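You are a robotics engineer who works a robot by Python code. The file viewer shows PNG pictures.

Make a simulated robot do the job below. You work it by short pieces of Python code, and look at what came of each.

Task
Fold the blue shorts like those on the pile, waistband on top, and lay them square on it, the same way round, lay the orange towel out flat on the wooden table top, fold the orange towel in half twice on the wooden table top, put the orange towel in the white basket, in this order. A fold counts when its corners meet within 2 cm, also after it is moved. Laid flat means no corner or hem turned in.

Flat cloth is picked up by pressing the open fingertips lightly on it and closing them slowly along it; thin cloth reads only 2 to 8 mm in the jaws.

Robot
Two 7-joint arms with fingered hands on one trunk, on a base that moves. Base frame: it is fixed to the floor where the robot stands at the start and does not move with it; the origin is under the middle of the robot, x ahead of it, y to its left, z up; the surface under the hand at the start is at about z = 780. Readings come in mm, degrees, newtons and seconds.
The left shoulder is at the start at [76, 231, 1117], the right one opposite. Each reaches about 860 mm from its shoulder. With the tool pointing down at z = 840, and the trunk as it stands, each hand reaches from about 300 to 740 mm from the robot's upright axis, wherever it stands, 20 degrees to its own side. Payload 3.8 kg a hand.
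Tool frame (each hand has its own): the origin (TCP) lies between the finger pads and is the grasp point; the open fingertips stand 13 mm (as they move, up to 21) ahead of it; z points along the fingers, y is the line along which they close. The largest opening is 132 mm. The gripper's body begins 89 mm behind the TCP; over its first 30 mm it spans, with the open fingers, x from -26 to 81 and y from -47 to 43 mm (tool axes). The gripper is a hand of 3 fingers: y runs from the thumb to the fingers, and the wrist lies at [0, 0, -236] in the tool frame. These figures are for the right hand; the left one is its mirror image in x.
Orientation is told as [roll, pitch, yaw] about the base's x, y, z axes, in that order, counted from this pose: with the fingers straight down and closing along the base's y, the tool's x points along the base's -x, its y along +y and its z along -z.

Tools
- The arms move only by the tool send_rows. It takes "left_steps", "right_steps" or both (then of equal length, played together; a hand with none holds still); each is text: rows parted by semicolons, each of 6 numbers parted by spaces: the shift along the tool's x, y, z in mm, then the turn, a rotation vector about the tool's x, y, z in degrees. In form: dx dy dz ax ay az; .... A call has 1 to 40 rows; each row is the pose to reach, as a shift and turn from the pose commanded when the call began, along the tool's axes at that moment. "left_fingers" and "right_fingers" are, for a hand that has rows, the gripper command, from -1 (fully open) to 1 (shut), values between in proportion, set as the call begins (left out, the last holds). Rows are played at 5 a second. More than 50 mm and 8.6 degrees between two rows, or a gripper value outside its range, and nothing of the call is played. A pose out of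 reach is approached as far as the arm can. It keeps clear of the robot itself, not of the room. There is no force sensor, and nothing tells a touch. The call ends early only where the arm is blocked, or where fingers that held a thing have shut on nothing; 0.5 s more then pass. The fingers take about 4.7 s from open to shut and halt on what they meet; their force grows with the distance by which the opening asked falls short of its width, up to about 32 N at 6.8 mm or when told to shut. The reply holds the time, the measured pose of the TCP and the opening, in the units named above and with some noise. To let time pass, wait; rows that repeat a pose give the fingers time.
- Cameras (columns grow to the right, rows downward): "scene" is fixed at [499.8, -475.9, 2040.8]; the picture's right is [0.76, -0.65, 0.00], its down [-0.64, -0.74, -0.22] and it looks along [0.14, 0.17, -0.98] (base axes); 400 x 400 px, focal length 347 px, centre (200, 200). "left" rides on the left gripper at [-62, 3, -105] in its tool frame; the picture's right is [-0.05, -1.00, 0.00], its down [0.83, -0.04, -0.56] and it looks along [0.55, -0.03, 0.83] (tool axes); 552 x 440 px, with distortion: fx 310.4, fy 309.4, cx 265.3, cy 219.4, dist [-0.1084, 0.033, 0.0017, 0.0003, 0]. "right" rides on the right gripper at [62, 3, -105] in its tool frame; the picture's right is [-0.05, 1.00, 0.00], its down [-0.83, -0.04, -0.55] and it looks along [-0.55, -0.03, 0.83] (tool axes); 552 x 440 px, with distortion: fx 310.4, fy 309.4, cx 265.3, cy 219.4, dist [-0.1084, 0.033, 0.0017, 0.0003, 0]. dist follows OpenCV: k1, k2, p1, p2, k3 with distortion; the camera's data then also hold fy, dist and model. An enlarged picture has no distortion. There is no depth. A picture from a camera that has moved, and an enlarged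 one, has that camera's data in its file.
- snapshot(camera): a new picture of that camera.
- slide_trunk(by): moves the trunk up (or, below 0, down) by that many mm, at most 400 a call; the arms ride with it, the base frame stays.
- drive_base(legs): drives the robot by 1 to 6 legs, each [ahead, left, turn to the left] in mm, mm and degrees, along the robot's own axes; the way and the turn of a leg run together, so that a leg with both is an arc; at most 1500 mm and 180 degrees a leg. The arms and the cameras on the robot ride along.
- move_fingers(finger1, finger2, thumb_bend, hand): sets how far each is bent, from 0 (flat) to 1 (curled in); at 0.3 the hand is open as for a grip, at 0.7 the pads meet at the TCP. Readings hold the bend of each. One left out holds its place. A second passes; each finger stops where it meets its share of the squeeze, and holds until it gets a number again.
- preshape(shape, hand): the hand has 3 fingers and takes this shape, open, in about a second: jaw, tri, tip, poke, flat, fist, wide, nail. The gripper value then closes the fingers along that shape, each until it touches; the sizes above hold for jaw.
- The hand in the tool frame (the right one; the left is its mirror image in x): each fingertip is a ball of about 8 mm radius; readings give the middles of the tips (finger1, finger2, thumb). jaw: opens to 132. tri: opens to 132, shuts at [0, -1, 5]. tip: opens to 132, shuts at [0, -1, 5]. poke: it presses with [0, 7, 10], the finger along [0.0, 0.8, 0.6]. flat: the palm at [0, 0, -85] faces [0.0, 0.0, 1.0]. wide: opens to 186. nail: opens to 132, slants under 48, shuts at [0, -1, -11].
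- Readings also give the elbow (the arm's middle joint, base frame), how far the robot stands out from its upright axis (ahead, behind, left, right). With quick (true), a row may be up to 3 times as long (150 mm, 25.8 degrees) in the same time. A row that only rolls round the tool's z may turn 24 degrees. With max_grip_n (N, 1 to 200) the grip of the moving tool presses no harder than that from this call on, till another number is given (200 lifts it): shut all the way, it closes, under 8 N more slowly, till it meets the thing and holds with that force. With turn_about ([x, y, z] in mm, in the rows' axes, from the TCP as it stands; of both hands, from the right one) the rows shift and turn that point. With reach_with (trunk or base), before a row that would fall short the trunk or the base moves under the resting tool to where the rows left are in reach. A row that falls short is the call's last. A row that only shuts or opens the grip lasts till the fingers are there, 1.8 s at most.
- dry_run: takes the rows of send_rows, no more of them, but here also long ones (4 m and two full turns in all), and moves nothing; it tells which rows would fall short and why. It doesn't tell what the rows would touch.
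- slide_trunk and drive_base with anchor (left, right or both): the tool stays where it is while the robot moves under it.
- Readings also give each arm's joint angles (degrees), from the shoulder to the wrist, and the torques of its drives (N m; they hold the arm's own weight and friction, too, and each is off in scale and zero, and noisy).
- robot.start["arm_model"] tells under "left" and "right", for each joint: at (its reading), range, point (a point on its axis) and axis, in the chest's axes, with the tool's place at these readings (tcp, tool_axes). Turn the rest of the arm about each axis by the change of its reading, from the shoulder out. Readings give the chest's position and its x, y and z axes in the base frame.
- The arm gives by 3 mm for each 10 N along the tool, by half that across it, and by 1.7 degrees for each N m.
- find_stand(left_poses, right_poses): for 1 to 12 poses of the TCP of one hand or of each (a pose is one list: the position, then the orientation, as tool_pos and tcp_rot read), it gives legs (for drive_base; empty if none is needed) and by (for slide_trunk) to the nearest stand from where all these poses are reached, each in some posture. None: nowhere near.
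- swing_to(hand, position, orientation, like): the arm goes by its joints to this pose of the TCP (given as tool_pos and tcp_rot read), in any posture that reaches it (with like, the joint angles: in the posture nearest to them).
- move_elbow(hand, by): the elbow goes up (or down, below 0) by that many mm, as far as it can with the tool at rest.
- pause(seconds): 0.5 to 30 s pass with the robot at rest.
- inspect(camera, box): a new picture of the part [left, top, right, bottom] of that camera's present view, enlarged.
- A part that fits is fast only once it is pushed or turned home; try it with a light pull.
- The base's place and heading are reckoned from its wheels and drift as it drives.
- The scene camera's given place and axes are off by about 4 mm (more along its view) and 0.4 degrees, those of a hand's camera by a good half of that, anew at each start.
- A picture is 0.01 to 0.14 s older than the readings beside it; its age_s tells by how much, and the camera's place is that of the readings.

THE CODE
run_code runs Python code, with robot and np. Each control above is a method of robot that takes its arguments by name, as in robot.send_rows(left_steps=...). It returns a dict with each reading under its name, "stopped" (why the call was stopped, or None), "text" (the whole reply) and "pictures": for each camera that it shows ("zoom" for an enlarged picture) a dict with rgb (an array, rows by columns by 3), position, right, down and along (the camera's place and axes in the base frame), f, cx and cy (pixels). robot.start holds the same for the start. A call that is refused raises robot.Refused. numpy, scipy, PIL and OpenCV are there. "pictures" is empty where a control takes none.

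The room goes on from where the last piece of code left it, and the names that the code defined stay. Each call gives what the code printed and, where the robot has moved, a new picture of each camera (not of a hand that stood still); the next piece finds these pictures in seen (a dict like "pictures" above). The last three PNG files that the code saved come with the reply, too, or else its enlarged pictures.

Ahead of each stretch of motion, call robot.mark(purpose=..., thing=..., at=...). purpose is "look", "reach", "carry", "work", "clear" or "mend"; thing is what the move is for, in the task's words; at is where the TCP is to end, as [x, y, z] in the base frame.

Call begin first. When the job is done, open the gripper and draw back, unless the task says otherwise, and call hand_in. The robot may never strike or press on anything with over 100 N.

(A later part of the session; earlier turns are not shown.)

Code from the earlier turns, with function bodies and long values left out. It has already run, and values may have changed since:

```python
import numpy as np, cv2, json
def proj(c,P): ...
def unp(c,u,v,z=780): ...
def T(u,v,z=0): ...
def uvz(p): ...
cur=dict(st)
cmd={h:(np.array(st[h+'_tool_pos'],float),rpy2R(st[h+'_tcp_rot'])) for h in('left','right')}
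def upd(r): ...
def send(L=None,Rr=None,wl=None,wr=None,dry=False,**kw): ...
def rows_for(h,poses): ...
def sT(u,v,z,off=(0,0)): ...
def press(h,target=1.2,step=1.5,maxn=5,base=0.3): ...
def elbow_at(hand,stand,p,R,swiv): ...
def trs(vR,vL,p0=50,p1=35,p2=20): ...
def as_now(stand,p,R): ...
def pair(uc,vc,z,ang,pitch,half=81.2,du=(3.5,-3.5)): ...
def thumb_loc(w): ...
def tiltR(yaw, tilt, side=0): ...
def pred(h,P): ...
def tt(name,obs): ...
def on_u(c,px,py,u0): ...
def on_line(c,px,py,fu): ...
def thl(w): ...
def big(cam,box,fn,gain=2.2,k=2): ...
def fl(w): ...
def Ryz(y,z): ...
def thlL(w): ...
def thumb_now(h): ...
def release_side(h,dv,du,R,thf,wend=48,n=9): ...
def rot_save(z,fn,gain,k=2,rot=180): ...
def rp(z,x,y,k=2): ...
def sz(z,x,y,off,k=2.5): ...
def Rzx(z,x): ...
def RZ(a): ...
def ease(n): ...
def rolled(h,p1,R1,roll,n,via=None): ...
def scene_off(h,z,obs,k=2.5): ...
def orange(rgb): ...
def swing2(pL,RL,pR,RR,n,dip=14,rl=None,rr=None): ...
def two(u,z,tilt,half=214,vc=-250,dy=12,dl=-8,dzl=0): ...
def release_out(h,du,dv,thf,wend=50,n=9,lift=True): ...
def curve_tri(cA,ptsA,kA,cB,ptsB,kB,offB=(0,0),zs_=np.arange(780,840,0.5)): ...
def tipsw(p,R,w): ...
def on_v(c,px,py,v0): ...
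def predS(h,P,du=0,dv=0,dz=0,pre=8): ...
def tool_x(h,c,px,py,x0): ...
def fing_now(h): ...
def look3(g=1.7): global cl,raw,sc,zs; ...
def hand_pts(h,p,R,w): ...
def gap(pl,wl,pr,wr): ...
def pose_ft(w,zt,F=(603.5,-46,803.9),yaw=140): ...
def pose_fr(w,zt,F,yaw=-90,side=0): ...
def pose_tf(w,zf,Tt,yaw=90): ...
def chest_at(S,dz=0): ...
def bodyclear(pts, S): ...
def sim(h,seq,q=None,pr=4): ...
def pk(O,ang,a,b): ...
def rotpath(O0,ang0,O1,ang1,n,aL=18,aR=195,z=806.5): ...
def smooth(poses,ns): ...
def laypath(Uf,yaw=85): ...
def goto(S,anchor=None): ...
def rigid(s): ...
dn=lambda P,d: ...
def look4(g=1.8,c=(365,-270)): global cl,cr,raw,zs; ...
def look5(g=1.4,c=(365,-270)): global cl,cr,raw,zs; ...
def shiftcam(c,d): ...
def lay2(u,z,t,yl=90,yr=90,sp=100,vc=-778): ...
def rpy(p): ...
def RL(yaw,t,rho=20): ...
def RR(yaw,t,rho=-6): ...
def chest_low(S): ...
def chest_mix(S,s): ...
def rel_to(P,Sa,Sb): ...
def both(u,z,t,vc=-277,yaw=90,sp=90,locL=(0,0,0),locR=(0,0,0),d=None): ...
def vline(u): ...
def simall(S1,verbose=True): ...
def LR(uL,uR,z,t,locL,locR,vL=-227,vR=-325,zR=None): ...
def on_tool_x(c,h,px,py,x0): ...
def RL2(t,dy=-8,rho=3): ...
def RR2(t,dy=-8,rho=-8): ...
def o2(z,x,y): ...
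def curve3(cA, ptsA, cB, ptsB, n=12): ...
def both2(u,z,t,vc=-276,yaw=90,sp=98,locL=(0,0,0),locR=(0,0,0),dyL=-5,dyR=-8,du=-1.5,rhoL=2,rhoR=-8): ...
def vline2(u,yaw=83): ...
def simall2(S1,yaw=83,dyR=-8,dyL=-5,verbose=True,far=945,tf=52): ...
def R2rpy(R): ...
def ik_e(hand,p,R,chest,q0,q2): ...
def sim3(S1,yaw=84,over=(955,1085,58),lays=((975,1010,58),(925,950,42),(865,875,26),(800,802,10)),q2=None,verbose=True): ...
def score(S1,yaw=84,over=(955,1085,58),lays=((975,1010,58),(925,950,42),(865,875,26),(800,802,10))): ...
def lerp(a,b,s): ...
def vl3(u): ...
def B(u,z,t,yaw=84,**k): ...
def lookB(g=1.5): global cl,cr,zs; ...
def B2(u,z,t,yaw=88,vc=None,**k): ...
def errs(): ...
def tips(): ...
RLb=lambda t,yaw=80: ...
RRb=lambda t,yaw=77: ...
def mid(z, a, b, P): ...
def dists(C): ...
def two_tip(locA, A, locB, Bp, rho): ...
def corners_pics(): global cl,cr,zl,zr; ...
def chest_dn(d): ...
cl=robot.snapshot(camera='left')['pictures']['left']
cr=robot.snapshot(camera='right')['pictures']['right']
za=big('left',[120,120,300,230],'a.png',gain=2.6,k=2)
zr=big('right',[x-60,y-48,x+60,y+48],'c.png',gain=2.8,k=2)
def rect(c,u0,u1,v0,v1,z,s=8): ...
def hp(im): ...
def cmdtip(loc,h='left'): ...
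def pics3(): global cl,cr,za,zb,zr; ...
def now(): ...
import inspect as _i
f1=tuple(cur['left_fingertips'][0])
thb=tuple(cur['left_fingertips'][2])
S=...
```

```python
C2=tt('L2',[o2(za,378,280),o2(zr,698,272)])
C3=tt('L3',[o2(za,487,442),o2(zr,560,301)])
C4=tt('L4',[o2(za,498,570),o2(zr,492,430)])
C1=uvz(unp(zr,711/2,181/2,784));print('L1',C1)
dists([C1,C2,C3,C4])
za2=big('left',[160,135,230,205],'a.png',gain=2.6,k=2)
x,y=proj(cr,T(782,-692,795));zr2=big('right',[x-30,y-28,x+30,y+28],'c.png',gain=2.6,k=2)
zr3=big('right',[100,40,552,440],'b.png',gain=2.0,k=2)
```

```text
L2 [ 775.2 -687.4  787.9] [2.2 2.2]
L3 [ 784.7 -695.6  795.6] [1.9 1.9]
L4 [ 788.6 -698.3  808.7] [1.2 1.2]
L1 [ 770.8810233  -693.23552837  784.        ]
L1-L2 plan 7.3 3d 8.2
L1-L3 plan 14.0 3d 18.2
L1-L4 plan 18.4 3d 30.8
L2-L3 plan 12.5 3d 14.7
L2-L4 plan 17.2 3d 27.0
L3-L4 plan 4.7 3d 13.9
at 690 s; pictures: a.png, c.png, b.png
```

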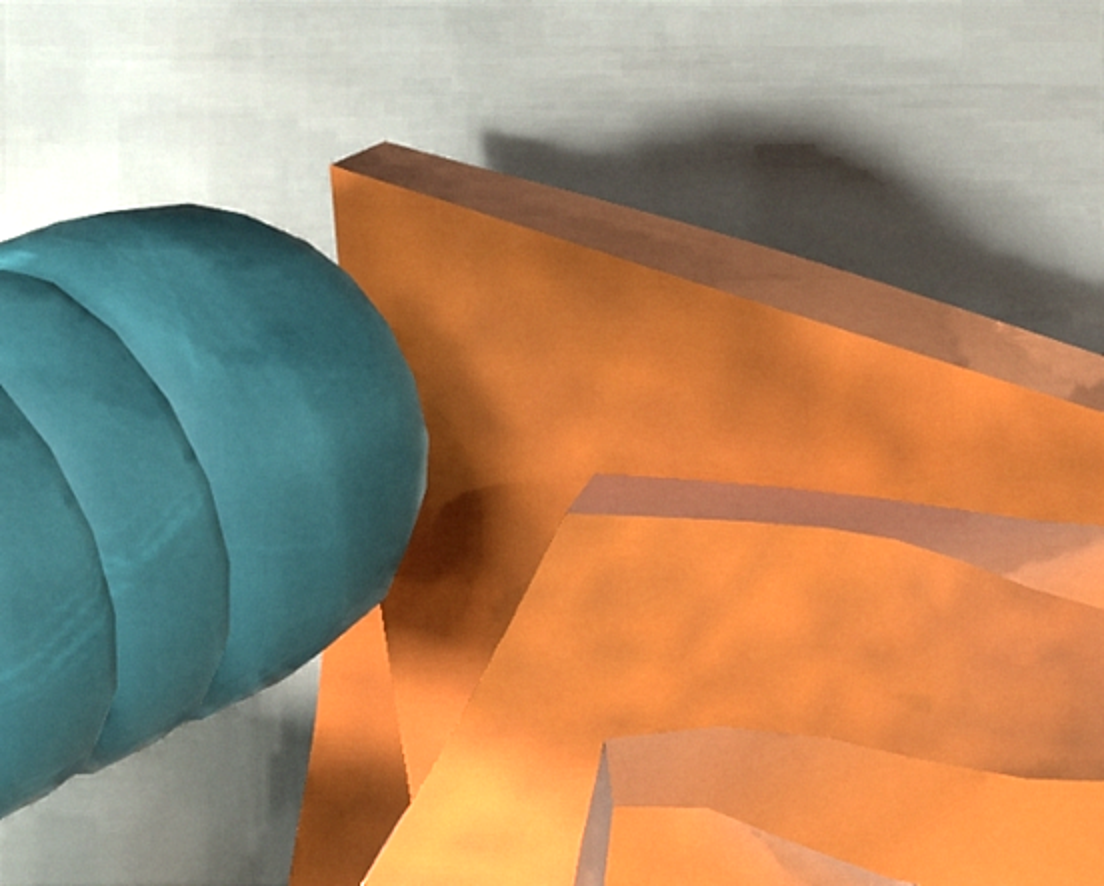

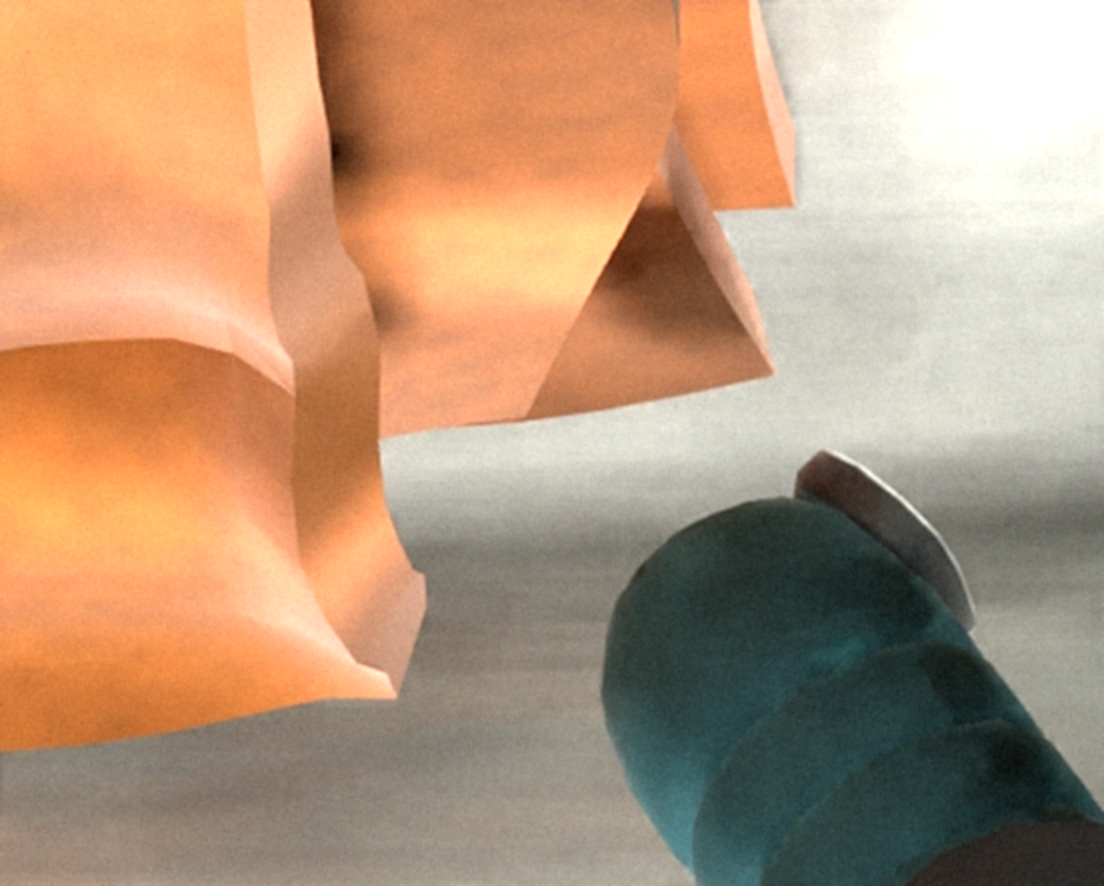

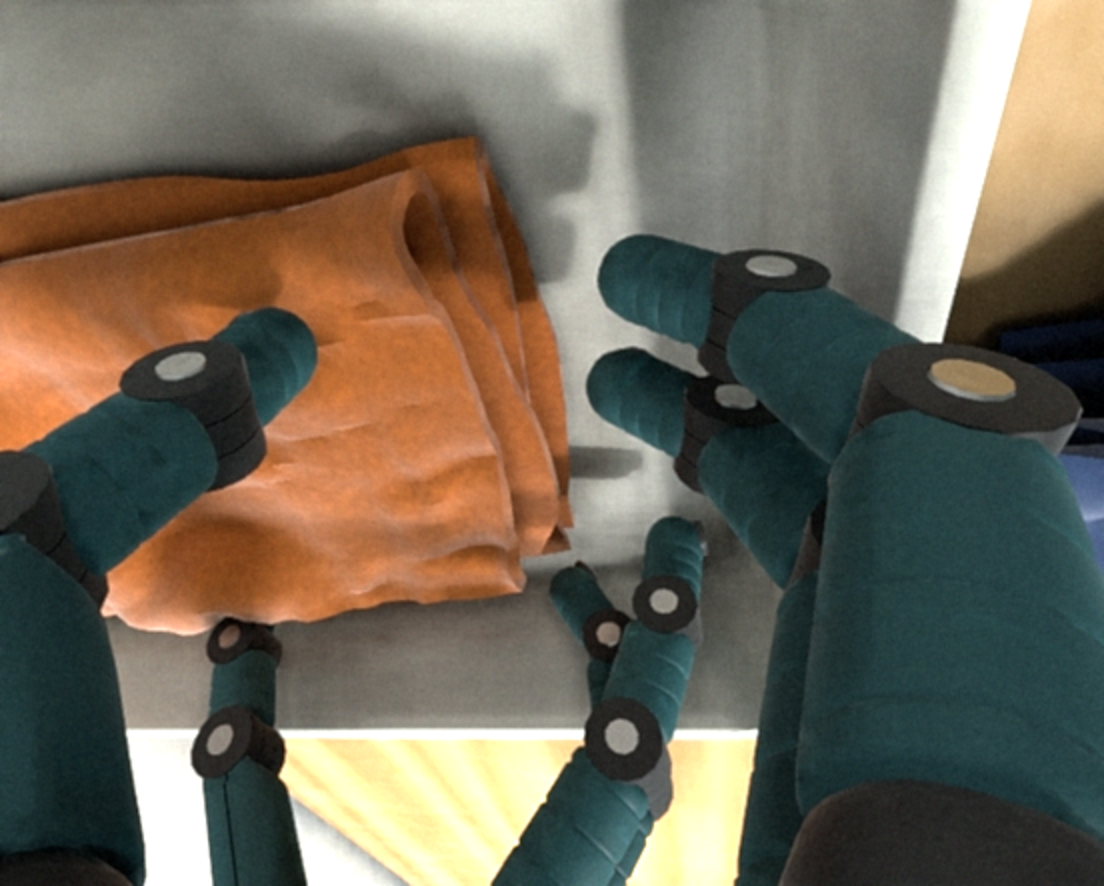

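```python
tt('ridge hem',[o2(za,511,815),o2(zr,422,282)])
tt('L4 top',[o2(za,505,592),o2(zr,482,462)])
tt('L4 bottom',[o2(za,499,562),o2(zr,498,395)])
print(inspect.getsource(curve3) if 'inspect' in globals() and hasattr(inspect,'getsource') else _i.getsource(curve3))
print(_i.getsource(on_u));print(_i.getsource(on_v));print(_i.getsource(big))
print(cur['left_fingertips'])
zl4=big('left',[165,140,405,330],'a.png',gain=2.6,k=2)
x,y=proj(cr,T(830,-715,805));zr4=big('right',[x-95,y-75,x+95,y+75],'c.png',gain=2.2,k=2)
```

```text
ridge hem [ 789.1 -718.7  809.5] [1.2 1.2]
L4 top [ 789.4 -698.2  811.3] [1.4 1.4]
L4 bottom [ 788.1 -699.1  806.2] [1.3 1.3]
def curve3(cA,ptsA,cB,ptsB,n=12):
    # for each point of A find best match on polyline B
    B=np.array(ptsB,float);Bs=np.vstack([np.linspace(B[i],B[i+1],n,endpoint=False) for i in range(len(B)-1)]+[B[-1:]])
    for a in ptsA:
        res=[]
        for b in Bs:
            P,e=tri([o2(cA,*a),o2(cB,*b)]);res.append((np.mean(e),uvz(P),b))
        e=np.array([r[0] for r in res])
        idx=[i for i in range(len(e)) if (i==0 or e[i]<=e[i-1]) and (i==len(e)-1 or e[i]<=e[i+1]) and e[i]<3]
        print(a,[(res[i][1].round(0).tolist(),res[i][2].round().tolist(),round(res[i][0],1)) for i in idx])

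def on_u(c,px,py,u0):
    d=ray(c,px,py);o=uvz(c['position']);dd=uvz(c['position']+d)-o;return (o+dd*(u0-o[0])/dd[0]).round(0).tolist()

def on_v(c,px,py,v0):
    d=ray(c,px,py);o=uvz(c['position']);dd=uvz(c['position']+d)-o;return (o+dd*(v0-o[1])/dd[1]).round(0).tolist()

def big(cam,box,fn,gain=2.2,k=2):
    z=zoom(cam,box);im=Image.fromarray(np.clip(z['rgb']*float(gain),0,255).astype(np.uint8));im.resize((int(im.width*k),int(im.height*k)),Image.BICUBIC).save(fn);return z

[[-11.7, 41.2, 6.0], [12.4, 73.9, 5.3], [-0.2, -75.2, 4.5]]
at 690 s; pictures: a.png, c.png
```

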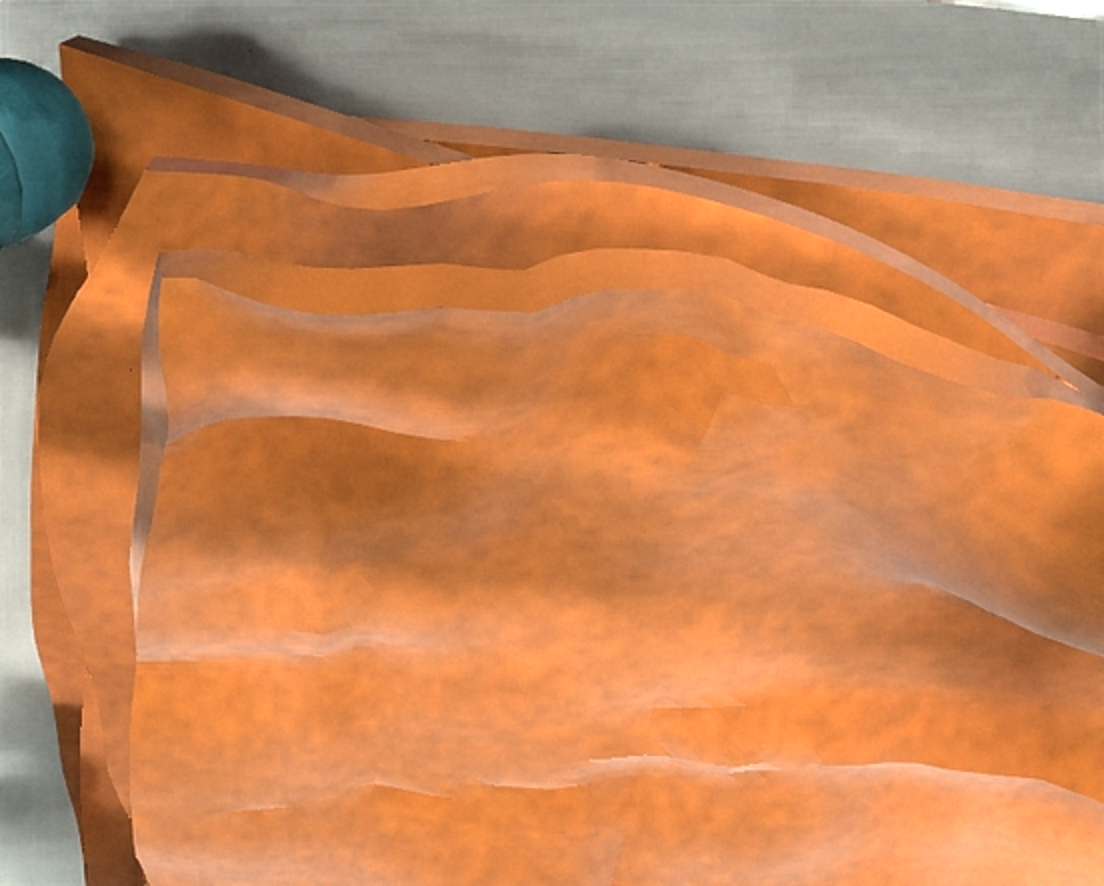

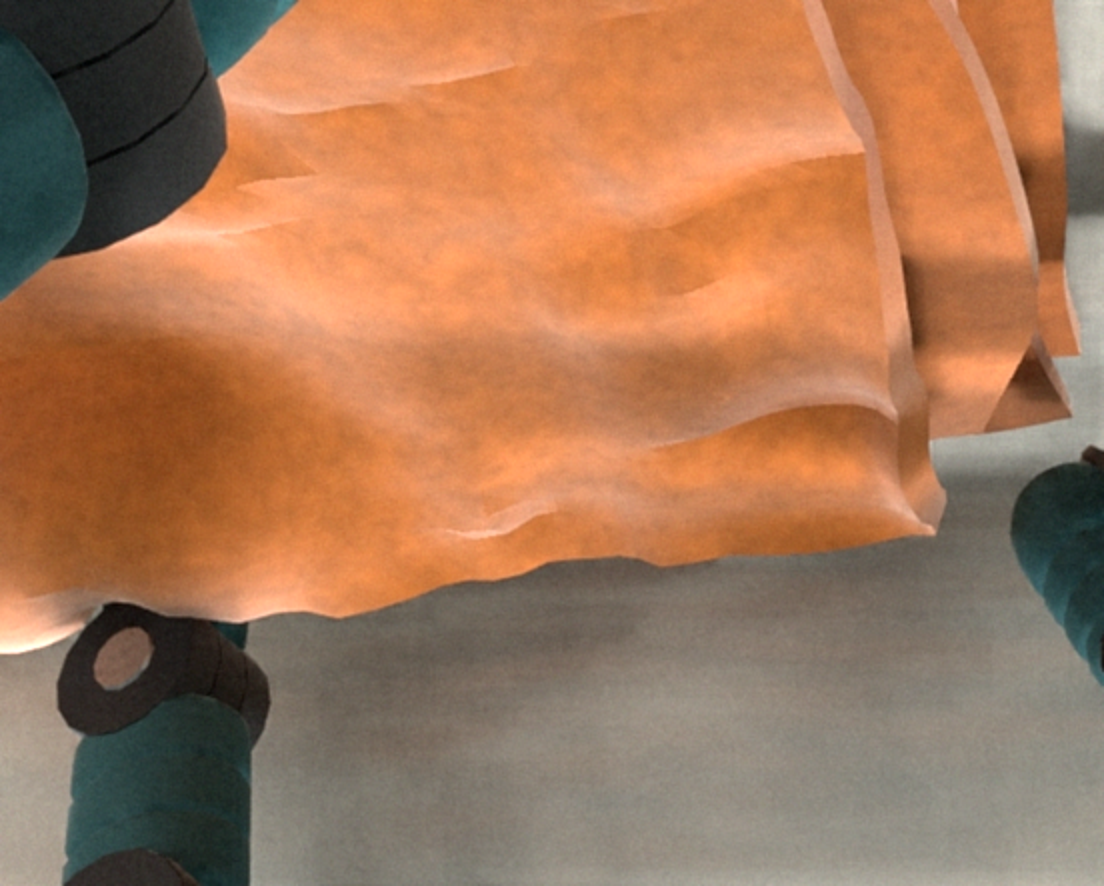

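```python
f1=tuple(cur['left_fingertips'][0]);thb=tuple(cur['left_fingertips'][2]);f2=tuple(cur['left_fingertips'][1])
print(cmdtip(f1),cmdtip(thb))
W=[((777,-686,813),(893,-689,813)),((780,-687,821),(896,-686,821)),((788,-694,825),(904,-686,826)),((796,-700.5,824),(911,-687,826)),((797,-701.5,818),(912,-688,821)),((797,-701.5,813),(912,-688,817)),((797,-701.5,810),(912,-688,814))]
S=[]
for a,b in W:
    P,x,e=two_tip(f1,a,thb,b,2.0);S.append(P);print(x.round(1),e.round(1),uvz(P[0]+P[1]@np.array(f2)).round(0))
send(L=S,dry=True)
```

```text
[ 775.76841709 -687.25799568  806.20371191] [ 892.53925605 -694.16916736  805.68711282]
[94.1 -0.9] [ 0.9 -0.   0. ] [ 746. -712.  815.]
[96.1 -0.9] [ 1.  0. -0.] [ 750. -714.  823.]
[99.6 -0.4] [0.7 0.  0. ] [ 760. -723.  827.]
[1.023e+02 1.000e-01] [1.2 0.1 0. ] [ 769. -731.  826.]
[102.3   0.6] [1.1 0.1 0. ] [ 770. -732.  819.]
[102.3   1.1] [1.1 0.1 0. ] [ 770. -732.  814.]
[102.3   1.1] [1.1 0.1 0. ] [ 770. -732.  811.]
left hand would fall short: row 4, 5, 6, 7 (row 4: the arm is stretched; short by 8.0 mm and 2.0 degrees; the last pose is in reach with the trunk moved by -50.0 mm; with reach_with the robot looks for a place from which the rows are in reach)
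left fingertips at the last pose, as now bent (base frame): [[712.0, -787.0, 810.0], [682.0, -814.0, 811.0], [829.0, -786.0, 815.0]]
at 690 s; pictures: scene
```

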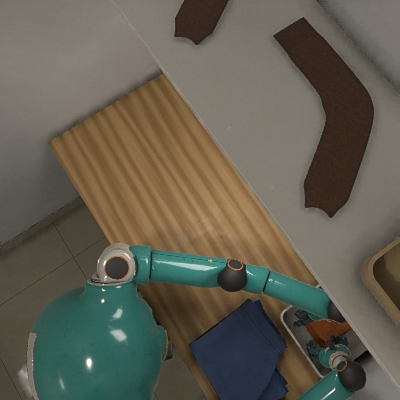

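```python
f1b=(-12.0,18.5,5.2)
for rho in (2.0,6.0):
  for tb in [(890,-690,816),(890,-694,822),(890,-698,830)]:
    P,x,e=two_tip(f1b,(797,-701.5,810),thb,tb,rho)
    P2=(P[0]+np.array([0,0,15.]),P[1])
    print(rho,tb,x.round(1),e.round(1),uvz(P[0]+P[1]@np.array(f2)).round(0),uvz(P[0]).round(0))
    r=robot.dry_run(left_steps=rows_for('left',[P2,P]));print('   ',r['text'].split('\n')[0][:150])
```

```text
2.0 (890, -690, 816) [104.2   3. ] [0.5 0.1 0. ] [ 749. -739.  808.] [ 818. -708.  817.]
    every row is in reach
2.0 (890, -694, 822) [101.8   6.7] [0.4 0.  0. ] [ 748. -737.  804.] [ 817. -709.  818.]
    every row is in reach
2.0 (890, -698, 830) [99.5 11.5] [-0.7 -0.  -0.2] [ 747. -735.  800.] [ 816. -710.  819.]
    every row is in reach
6.0 (890, -690, 816) [104.2   2.5] [0.5 0.1 0. ] [ 749. -739.  810.] [ 817. -708.  817.]
    every row is in reach
6.0 (890, -694, 822) [101.8   6.2] [0.4 0.  0. ] [ 748. -737.  806.] [ 817. -709.  818.]
    every row is in reach
6.0 (890, -698, 830) [99.4 11. ] [-0.7 -0.  -0.2] [ 747. -734.  802.] [ 816. -710.  820.]
    every row is in reach
at 690 s; pictures: scene
```

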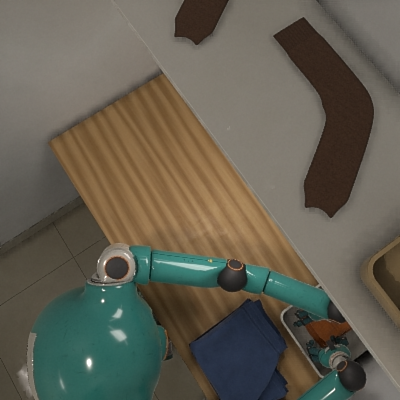

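```python
Ph=two_tip(f1b,(797,-701.5,825),thb,(890,-689,830),2.0)[0]
print(gap(Ph,132,cmd['right'],52))
P1=two_tip(f1,(775,-686.5,813),thb,(892,-690,813),2.0)[0]
P2=two_tip(f1,(775,-690,821),thb,(891,-687,822),2.0)[0]
P3=two_tip(f1,(775,-699,824.5),thb,(890,-687,828),2.0)[0]
S=[P1,P2,P3,Ph]
send(L=S,dry=True)
robot.mark(purpose='reach',thing='orange towel',at=Ph[0].tolist())
send(L=S)
upd(robot.move_fingers(finger1=0.64,hand='left'))
tips();print(cur['left_fingertips'])
pics3()
```

```text
18.8
every row is in reach
left fingertips at the last pose, as now bent (base frame): [[690.0, -790.0, 823.0], [661.0, -819.0, 824.0], [806.0, -785.0, 831.0]]
left [[797.0, -701.8, 824.3], [749.5, -739.5, 823.6], [890.1, -688.8, 830.9]]
right [[739.2, -810.7, 819.5], [744.2, -786.3, 821.8], [808.7, -814.1, 828.4]]
[[-11.8, 18.3, 6.3], [12.4, 73.9, 5.3], [-0.2, -75.2, 4.5]]
at 692 s; pictures: scene, left, a.png, b.png, c.png
```

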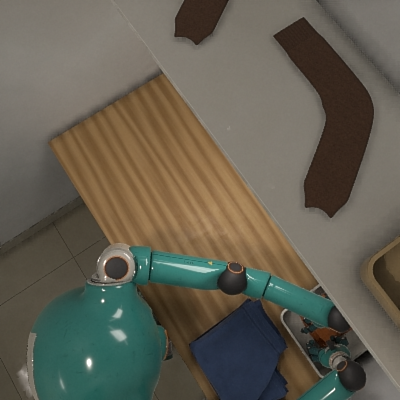

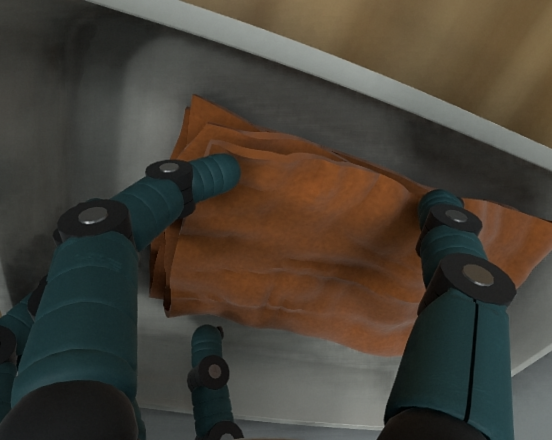

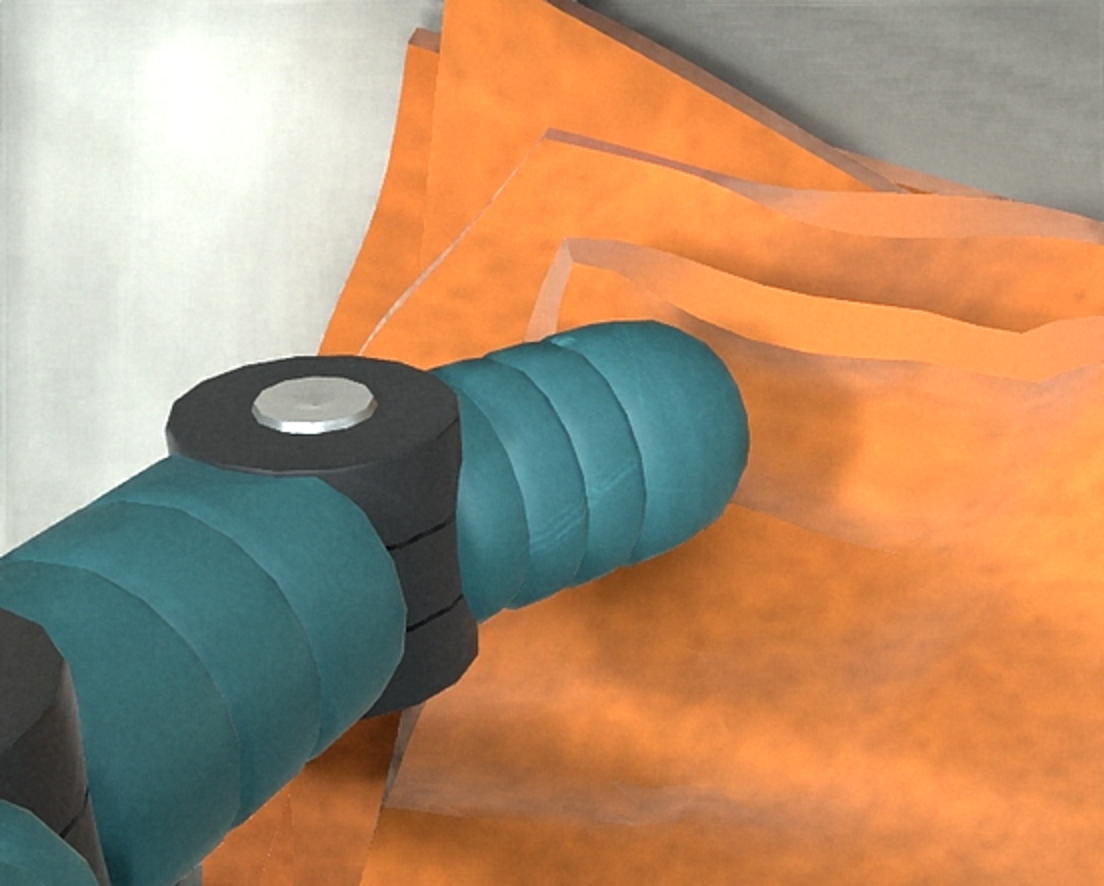

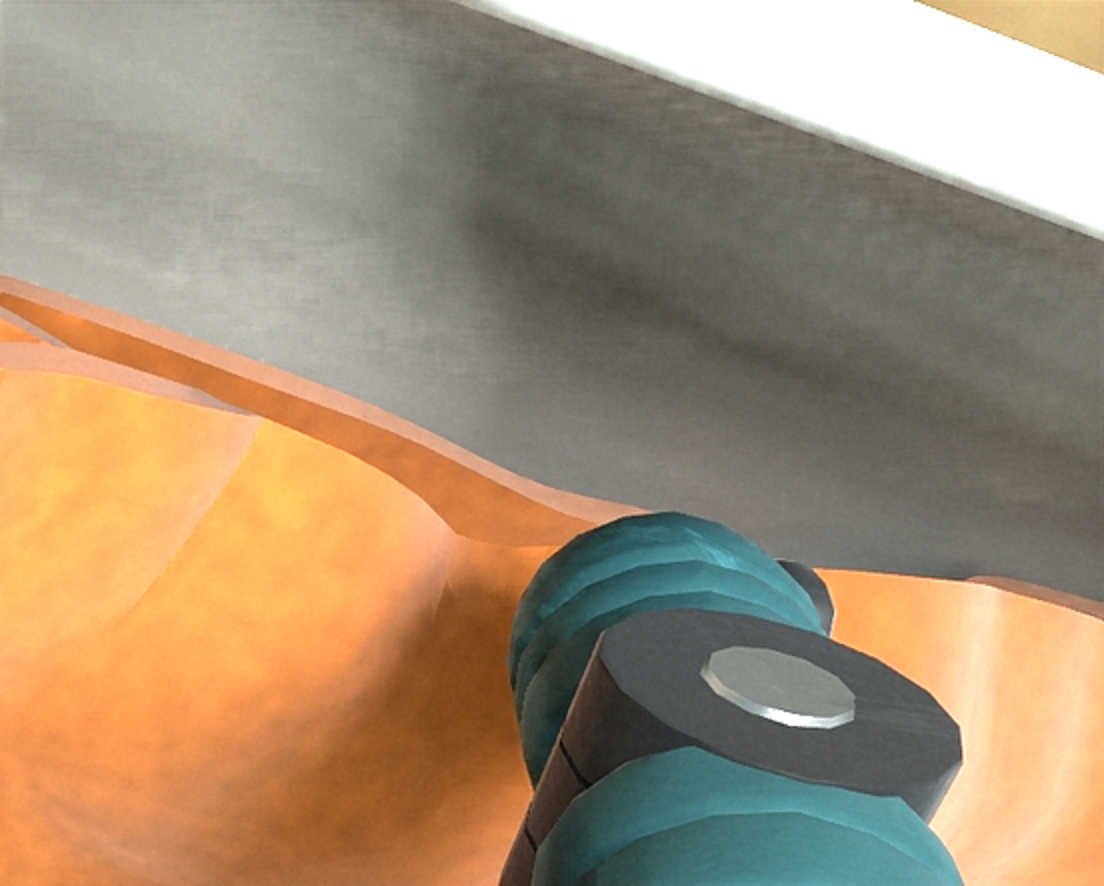

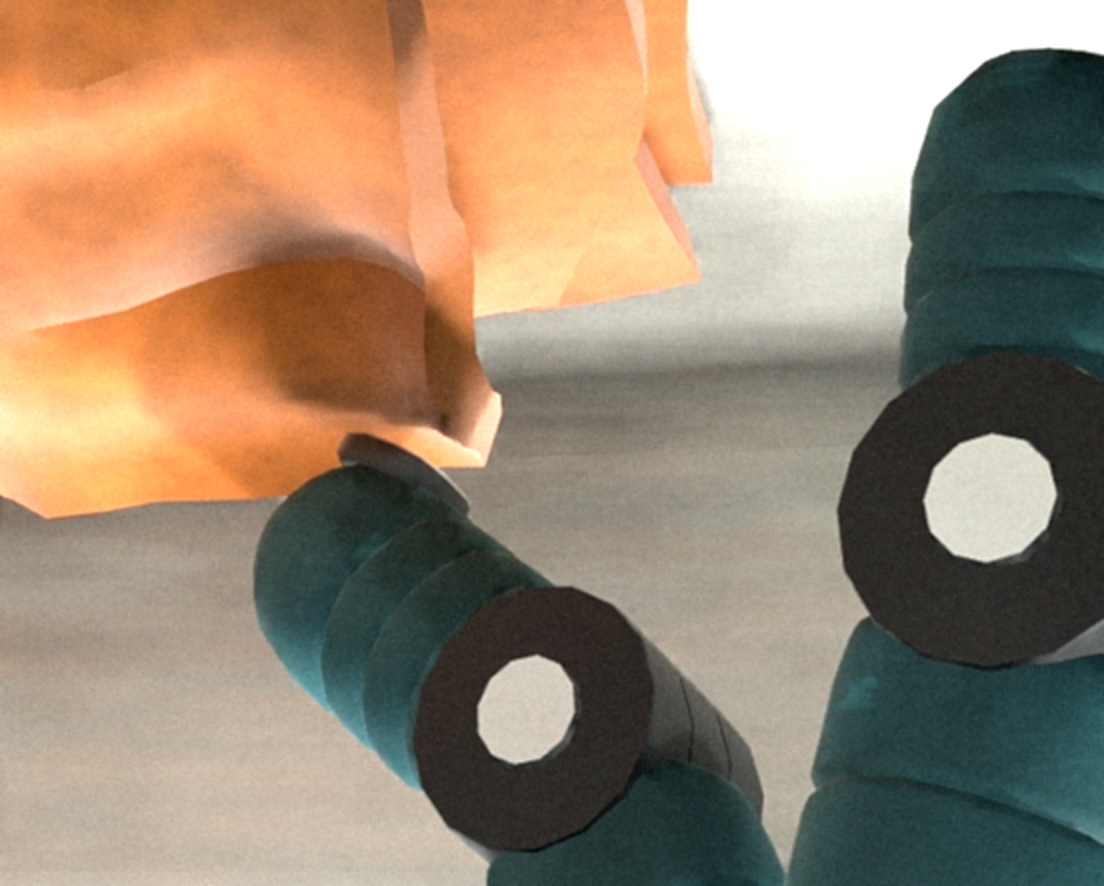

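```python
C1=tt('L1',[o2(za,412,36),o2(zr,711,170)])
C3=tt('L3',[o2(za,546,133),o2(zr,560,301)])
C4=tt('L4',[o2(za,569,251),o2(zr,492,430)])
f1=tuple(cur['left_fingertips'][0])
S=[two_tip(f1,(797,-701.5,z),thb,(890,-689,z+6),2.0)[0] for z in (819,814,810)]
robot.mark(purpose='work',thing='orange towel',at=S[-1][0].tolist())
send(L=S);tips();print(errs())
def pics2(box=[130,100,290,210]):
    global cl,cr,za,zr
    cl=robot.snapshot(camera='left')['pictures']['left'];cr=robot.snapshot(camera='right')['pictures']['right']
    za=big('left',box,'a.png',gain=2.2,k=2)
    x,y=proj(cr,T(785,-692,800));zr=big('right',[x-60,y-48,x+60,y+48],'c.png',gain=2.0,k=2)
pics2()
```

```text
L1 [ 772.9 -695.7  784.1] [2.4 2.4]
L3 [ 784.9 -695.9  795.8] [2.2 2.2]
L4 [ 789.  -698.9  809. ] [1.9 1.9]
left [[796.4, -701.3, 810.4], [748.9, -739.0, 809.7], [889.5, -688.3, 817.0]]
right [[739.2, -810.7, 819.5], [744.2, -786.3, 821.8], [808.7, -814.1, 828.4]]
{'left': [-0.6, 0.3, 0.6], 'right': [-0.2, 1.1, 2.1]}
at 693 s; pictures: scene, left, a.png, c.png
```

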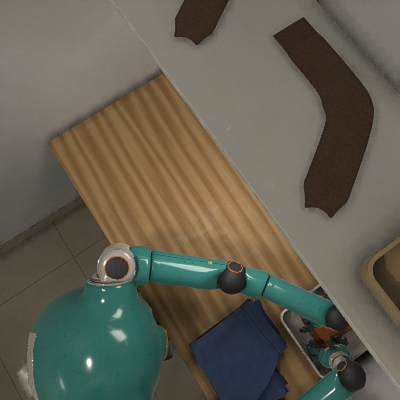

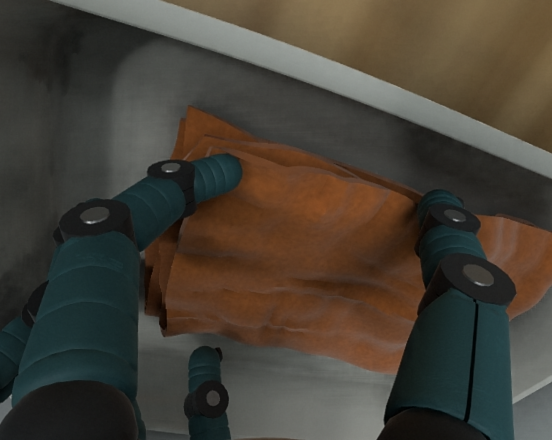

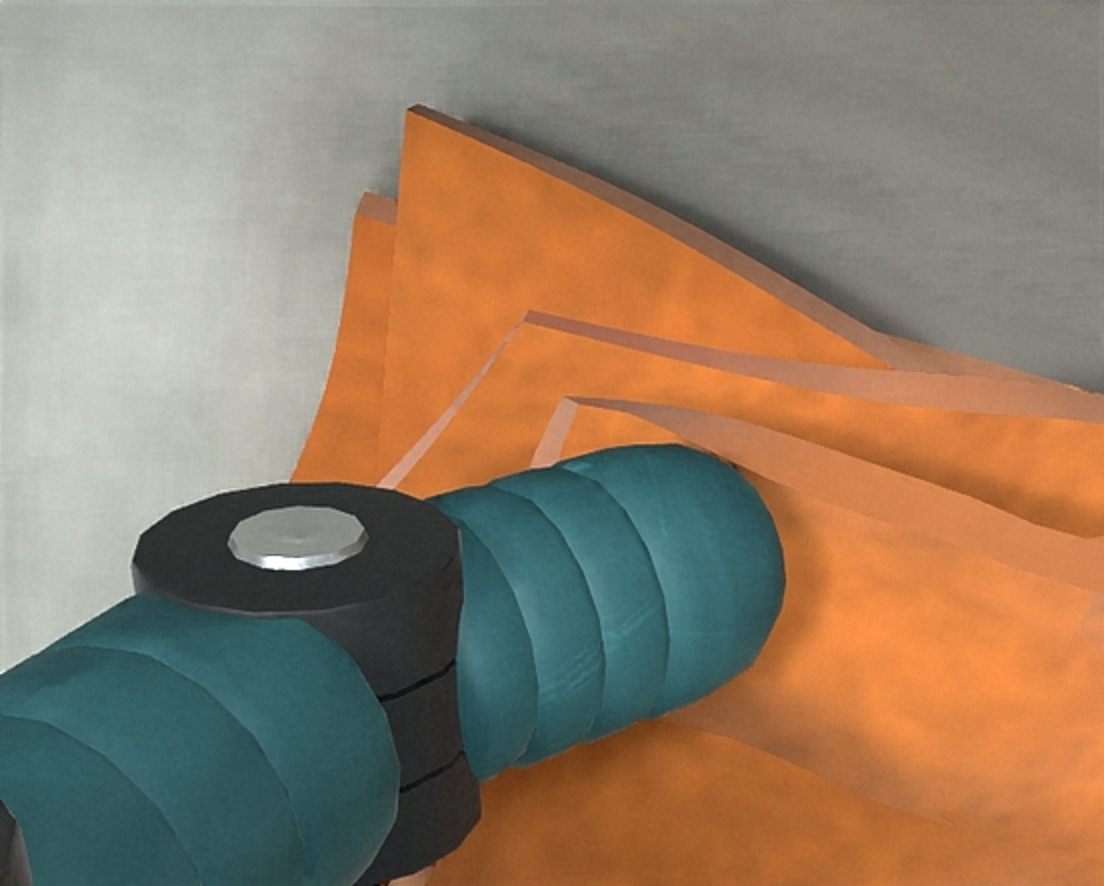

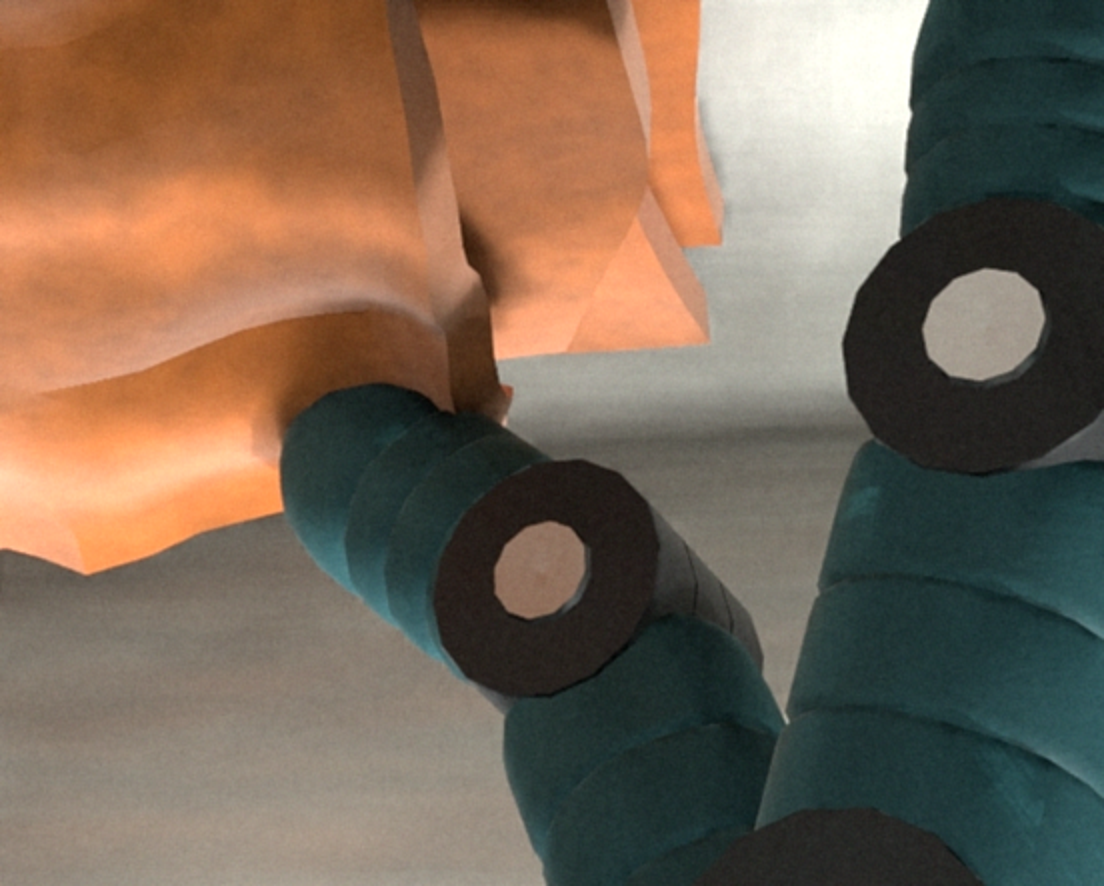

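```python
p0,Rc=cmd['left']
def shL(du,dv,dz,P=None):
    p,R=P if P is not None else cmd['left']
    return (T(*(uvz(p)+np.array([du,dv,dz]))),R)
S=[shL(-12*s,7*s,-1.5*min(1,s*3)) for s in (0.08,0.25,0.45,0.65,0.85,1.0)]
robot.mark(purpose='work',thing='orange towel',at=S[-1][0].tolist())
send(L=S);tips();print(errs())
pics2()
```

```text
left [[784.7, -694.4, 808.1], [737.2, -732.1, 807.4], [877.8, -681.3, 814.7]]
right [[739.2, -810.7, 819.5], [744.2, -786.3, 821.8], [808.7, -814.1, 828.4]]
{'left': [-0.3, 0.2, -0.2], 'right': [-0.2, 1.1, 2.1]}
at 694 s; pictures: scene, left, a.png, c.png
```

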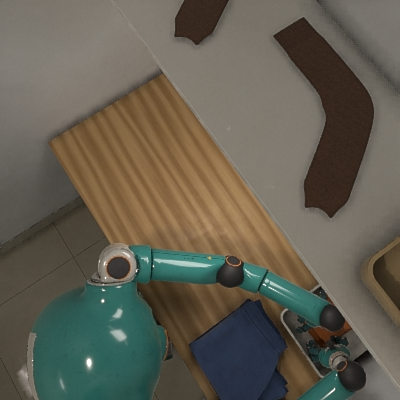

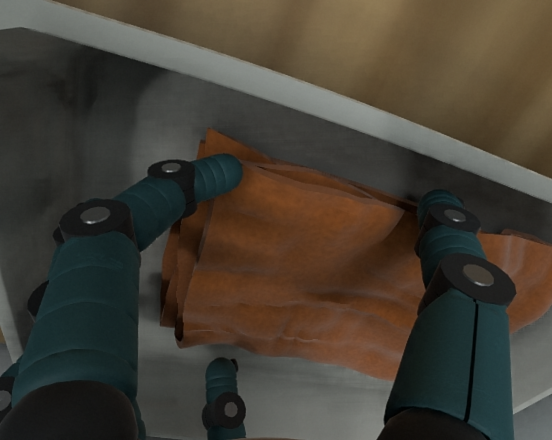

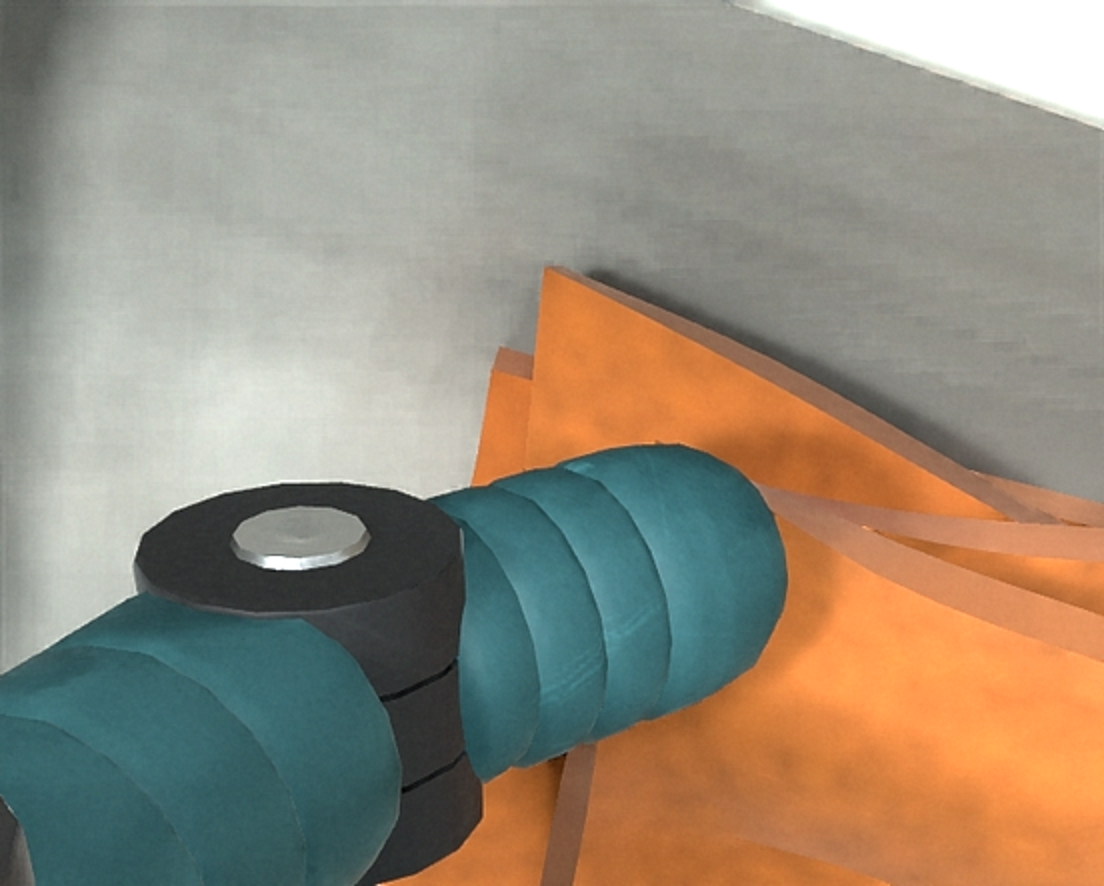

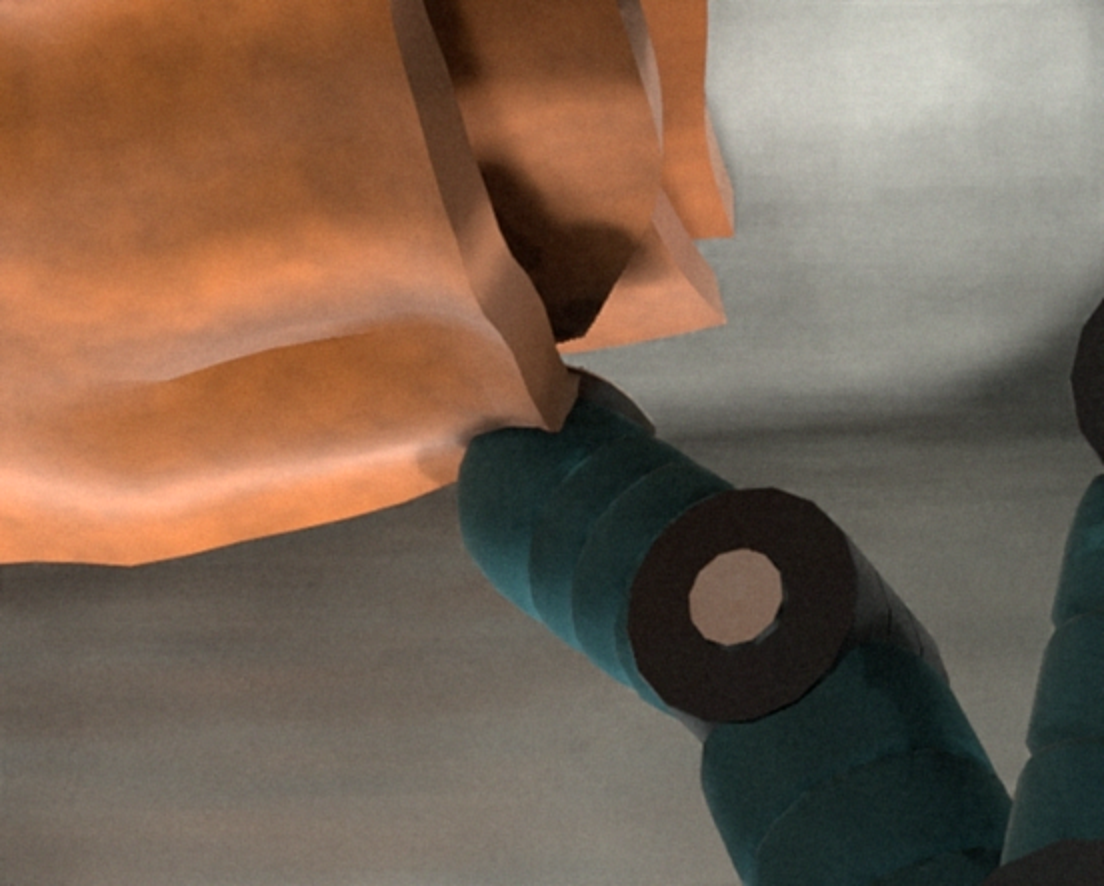

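```python
S=[shL(0,0.5,4),shL(1,0.5,10),shL(5,-2,17),shL(10,-7,19)]
robot.mark(purpose='clear',thing='orange towel',at=S[-1][0].tolist())
send(L=S);tips();print(errs())
pics2()
zl4=big('left',[170,85,552,385],'b.png',gain=2.2,k=2)
```

```text
left [[795.3, -701.0, 827.8], [747.8, -738.7, 827.1], [888.4, -688.0, 834.4]]
right [[739.3, -810.6, 819.4], [744.3, -786.2, 821.7], [808.8, -814.0, 828.3]]
{'left': [0.3, 0.6, 0.5], 'right': [-0.1, 1.2, 2.0]}
at 696 s; pictures: scene, left, a.png, c.png, b.png
```

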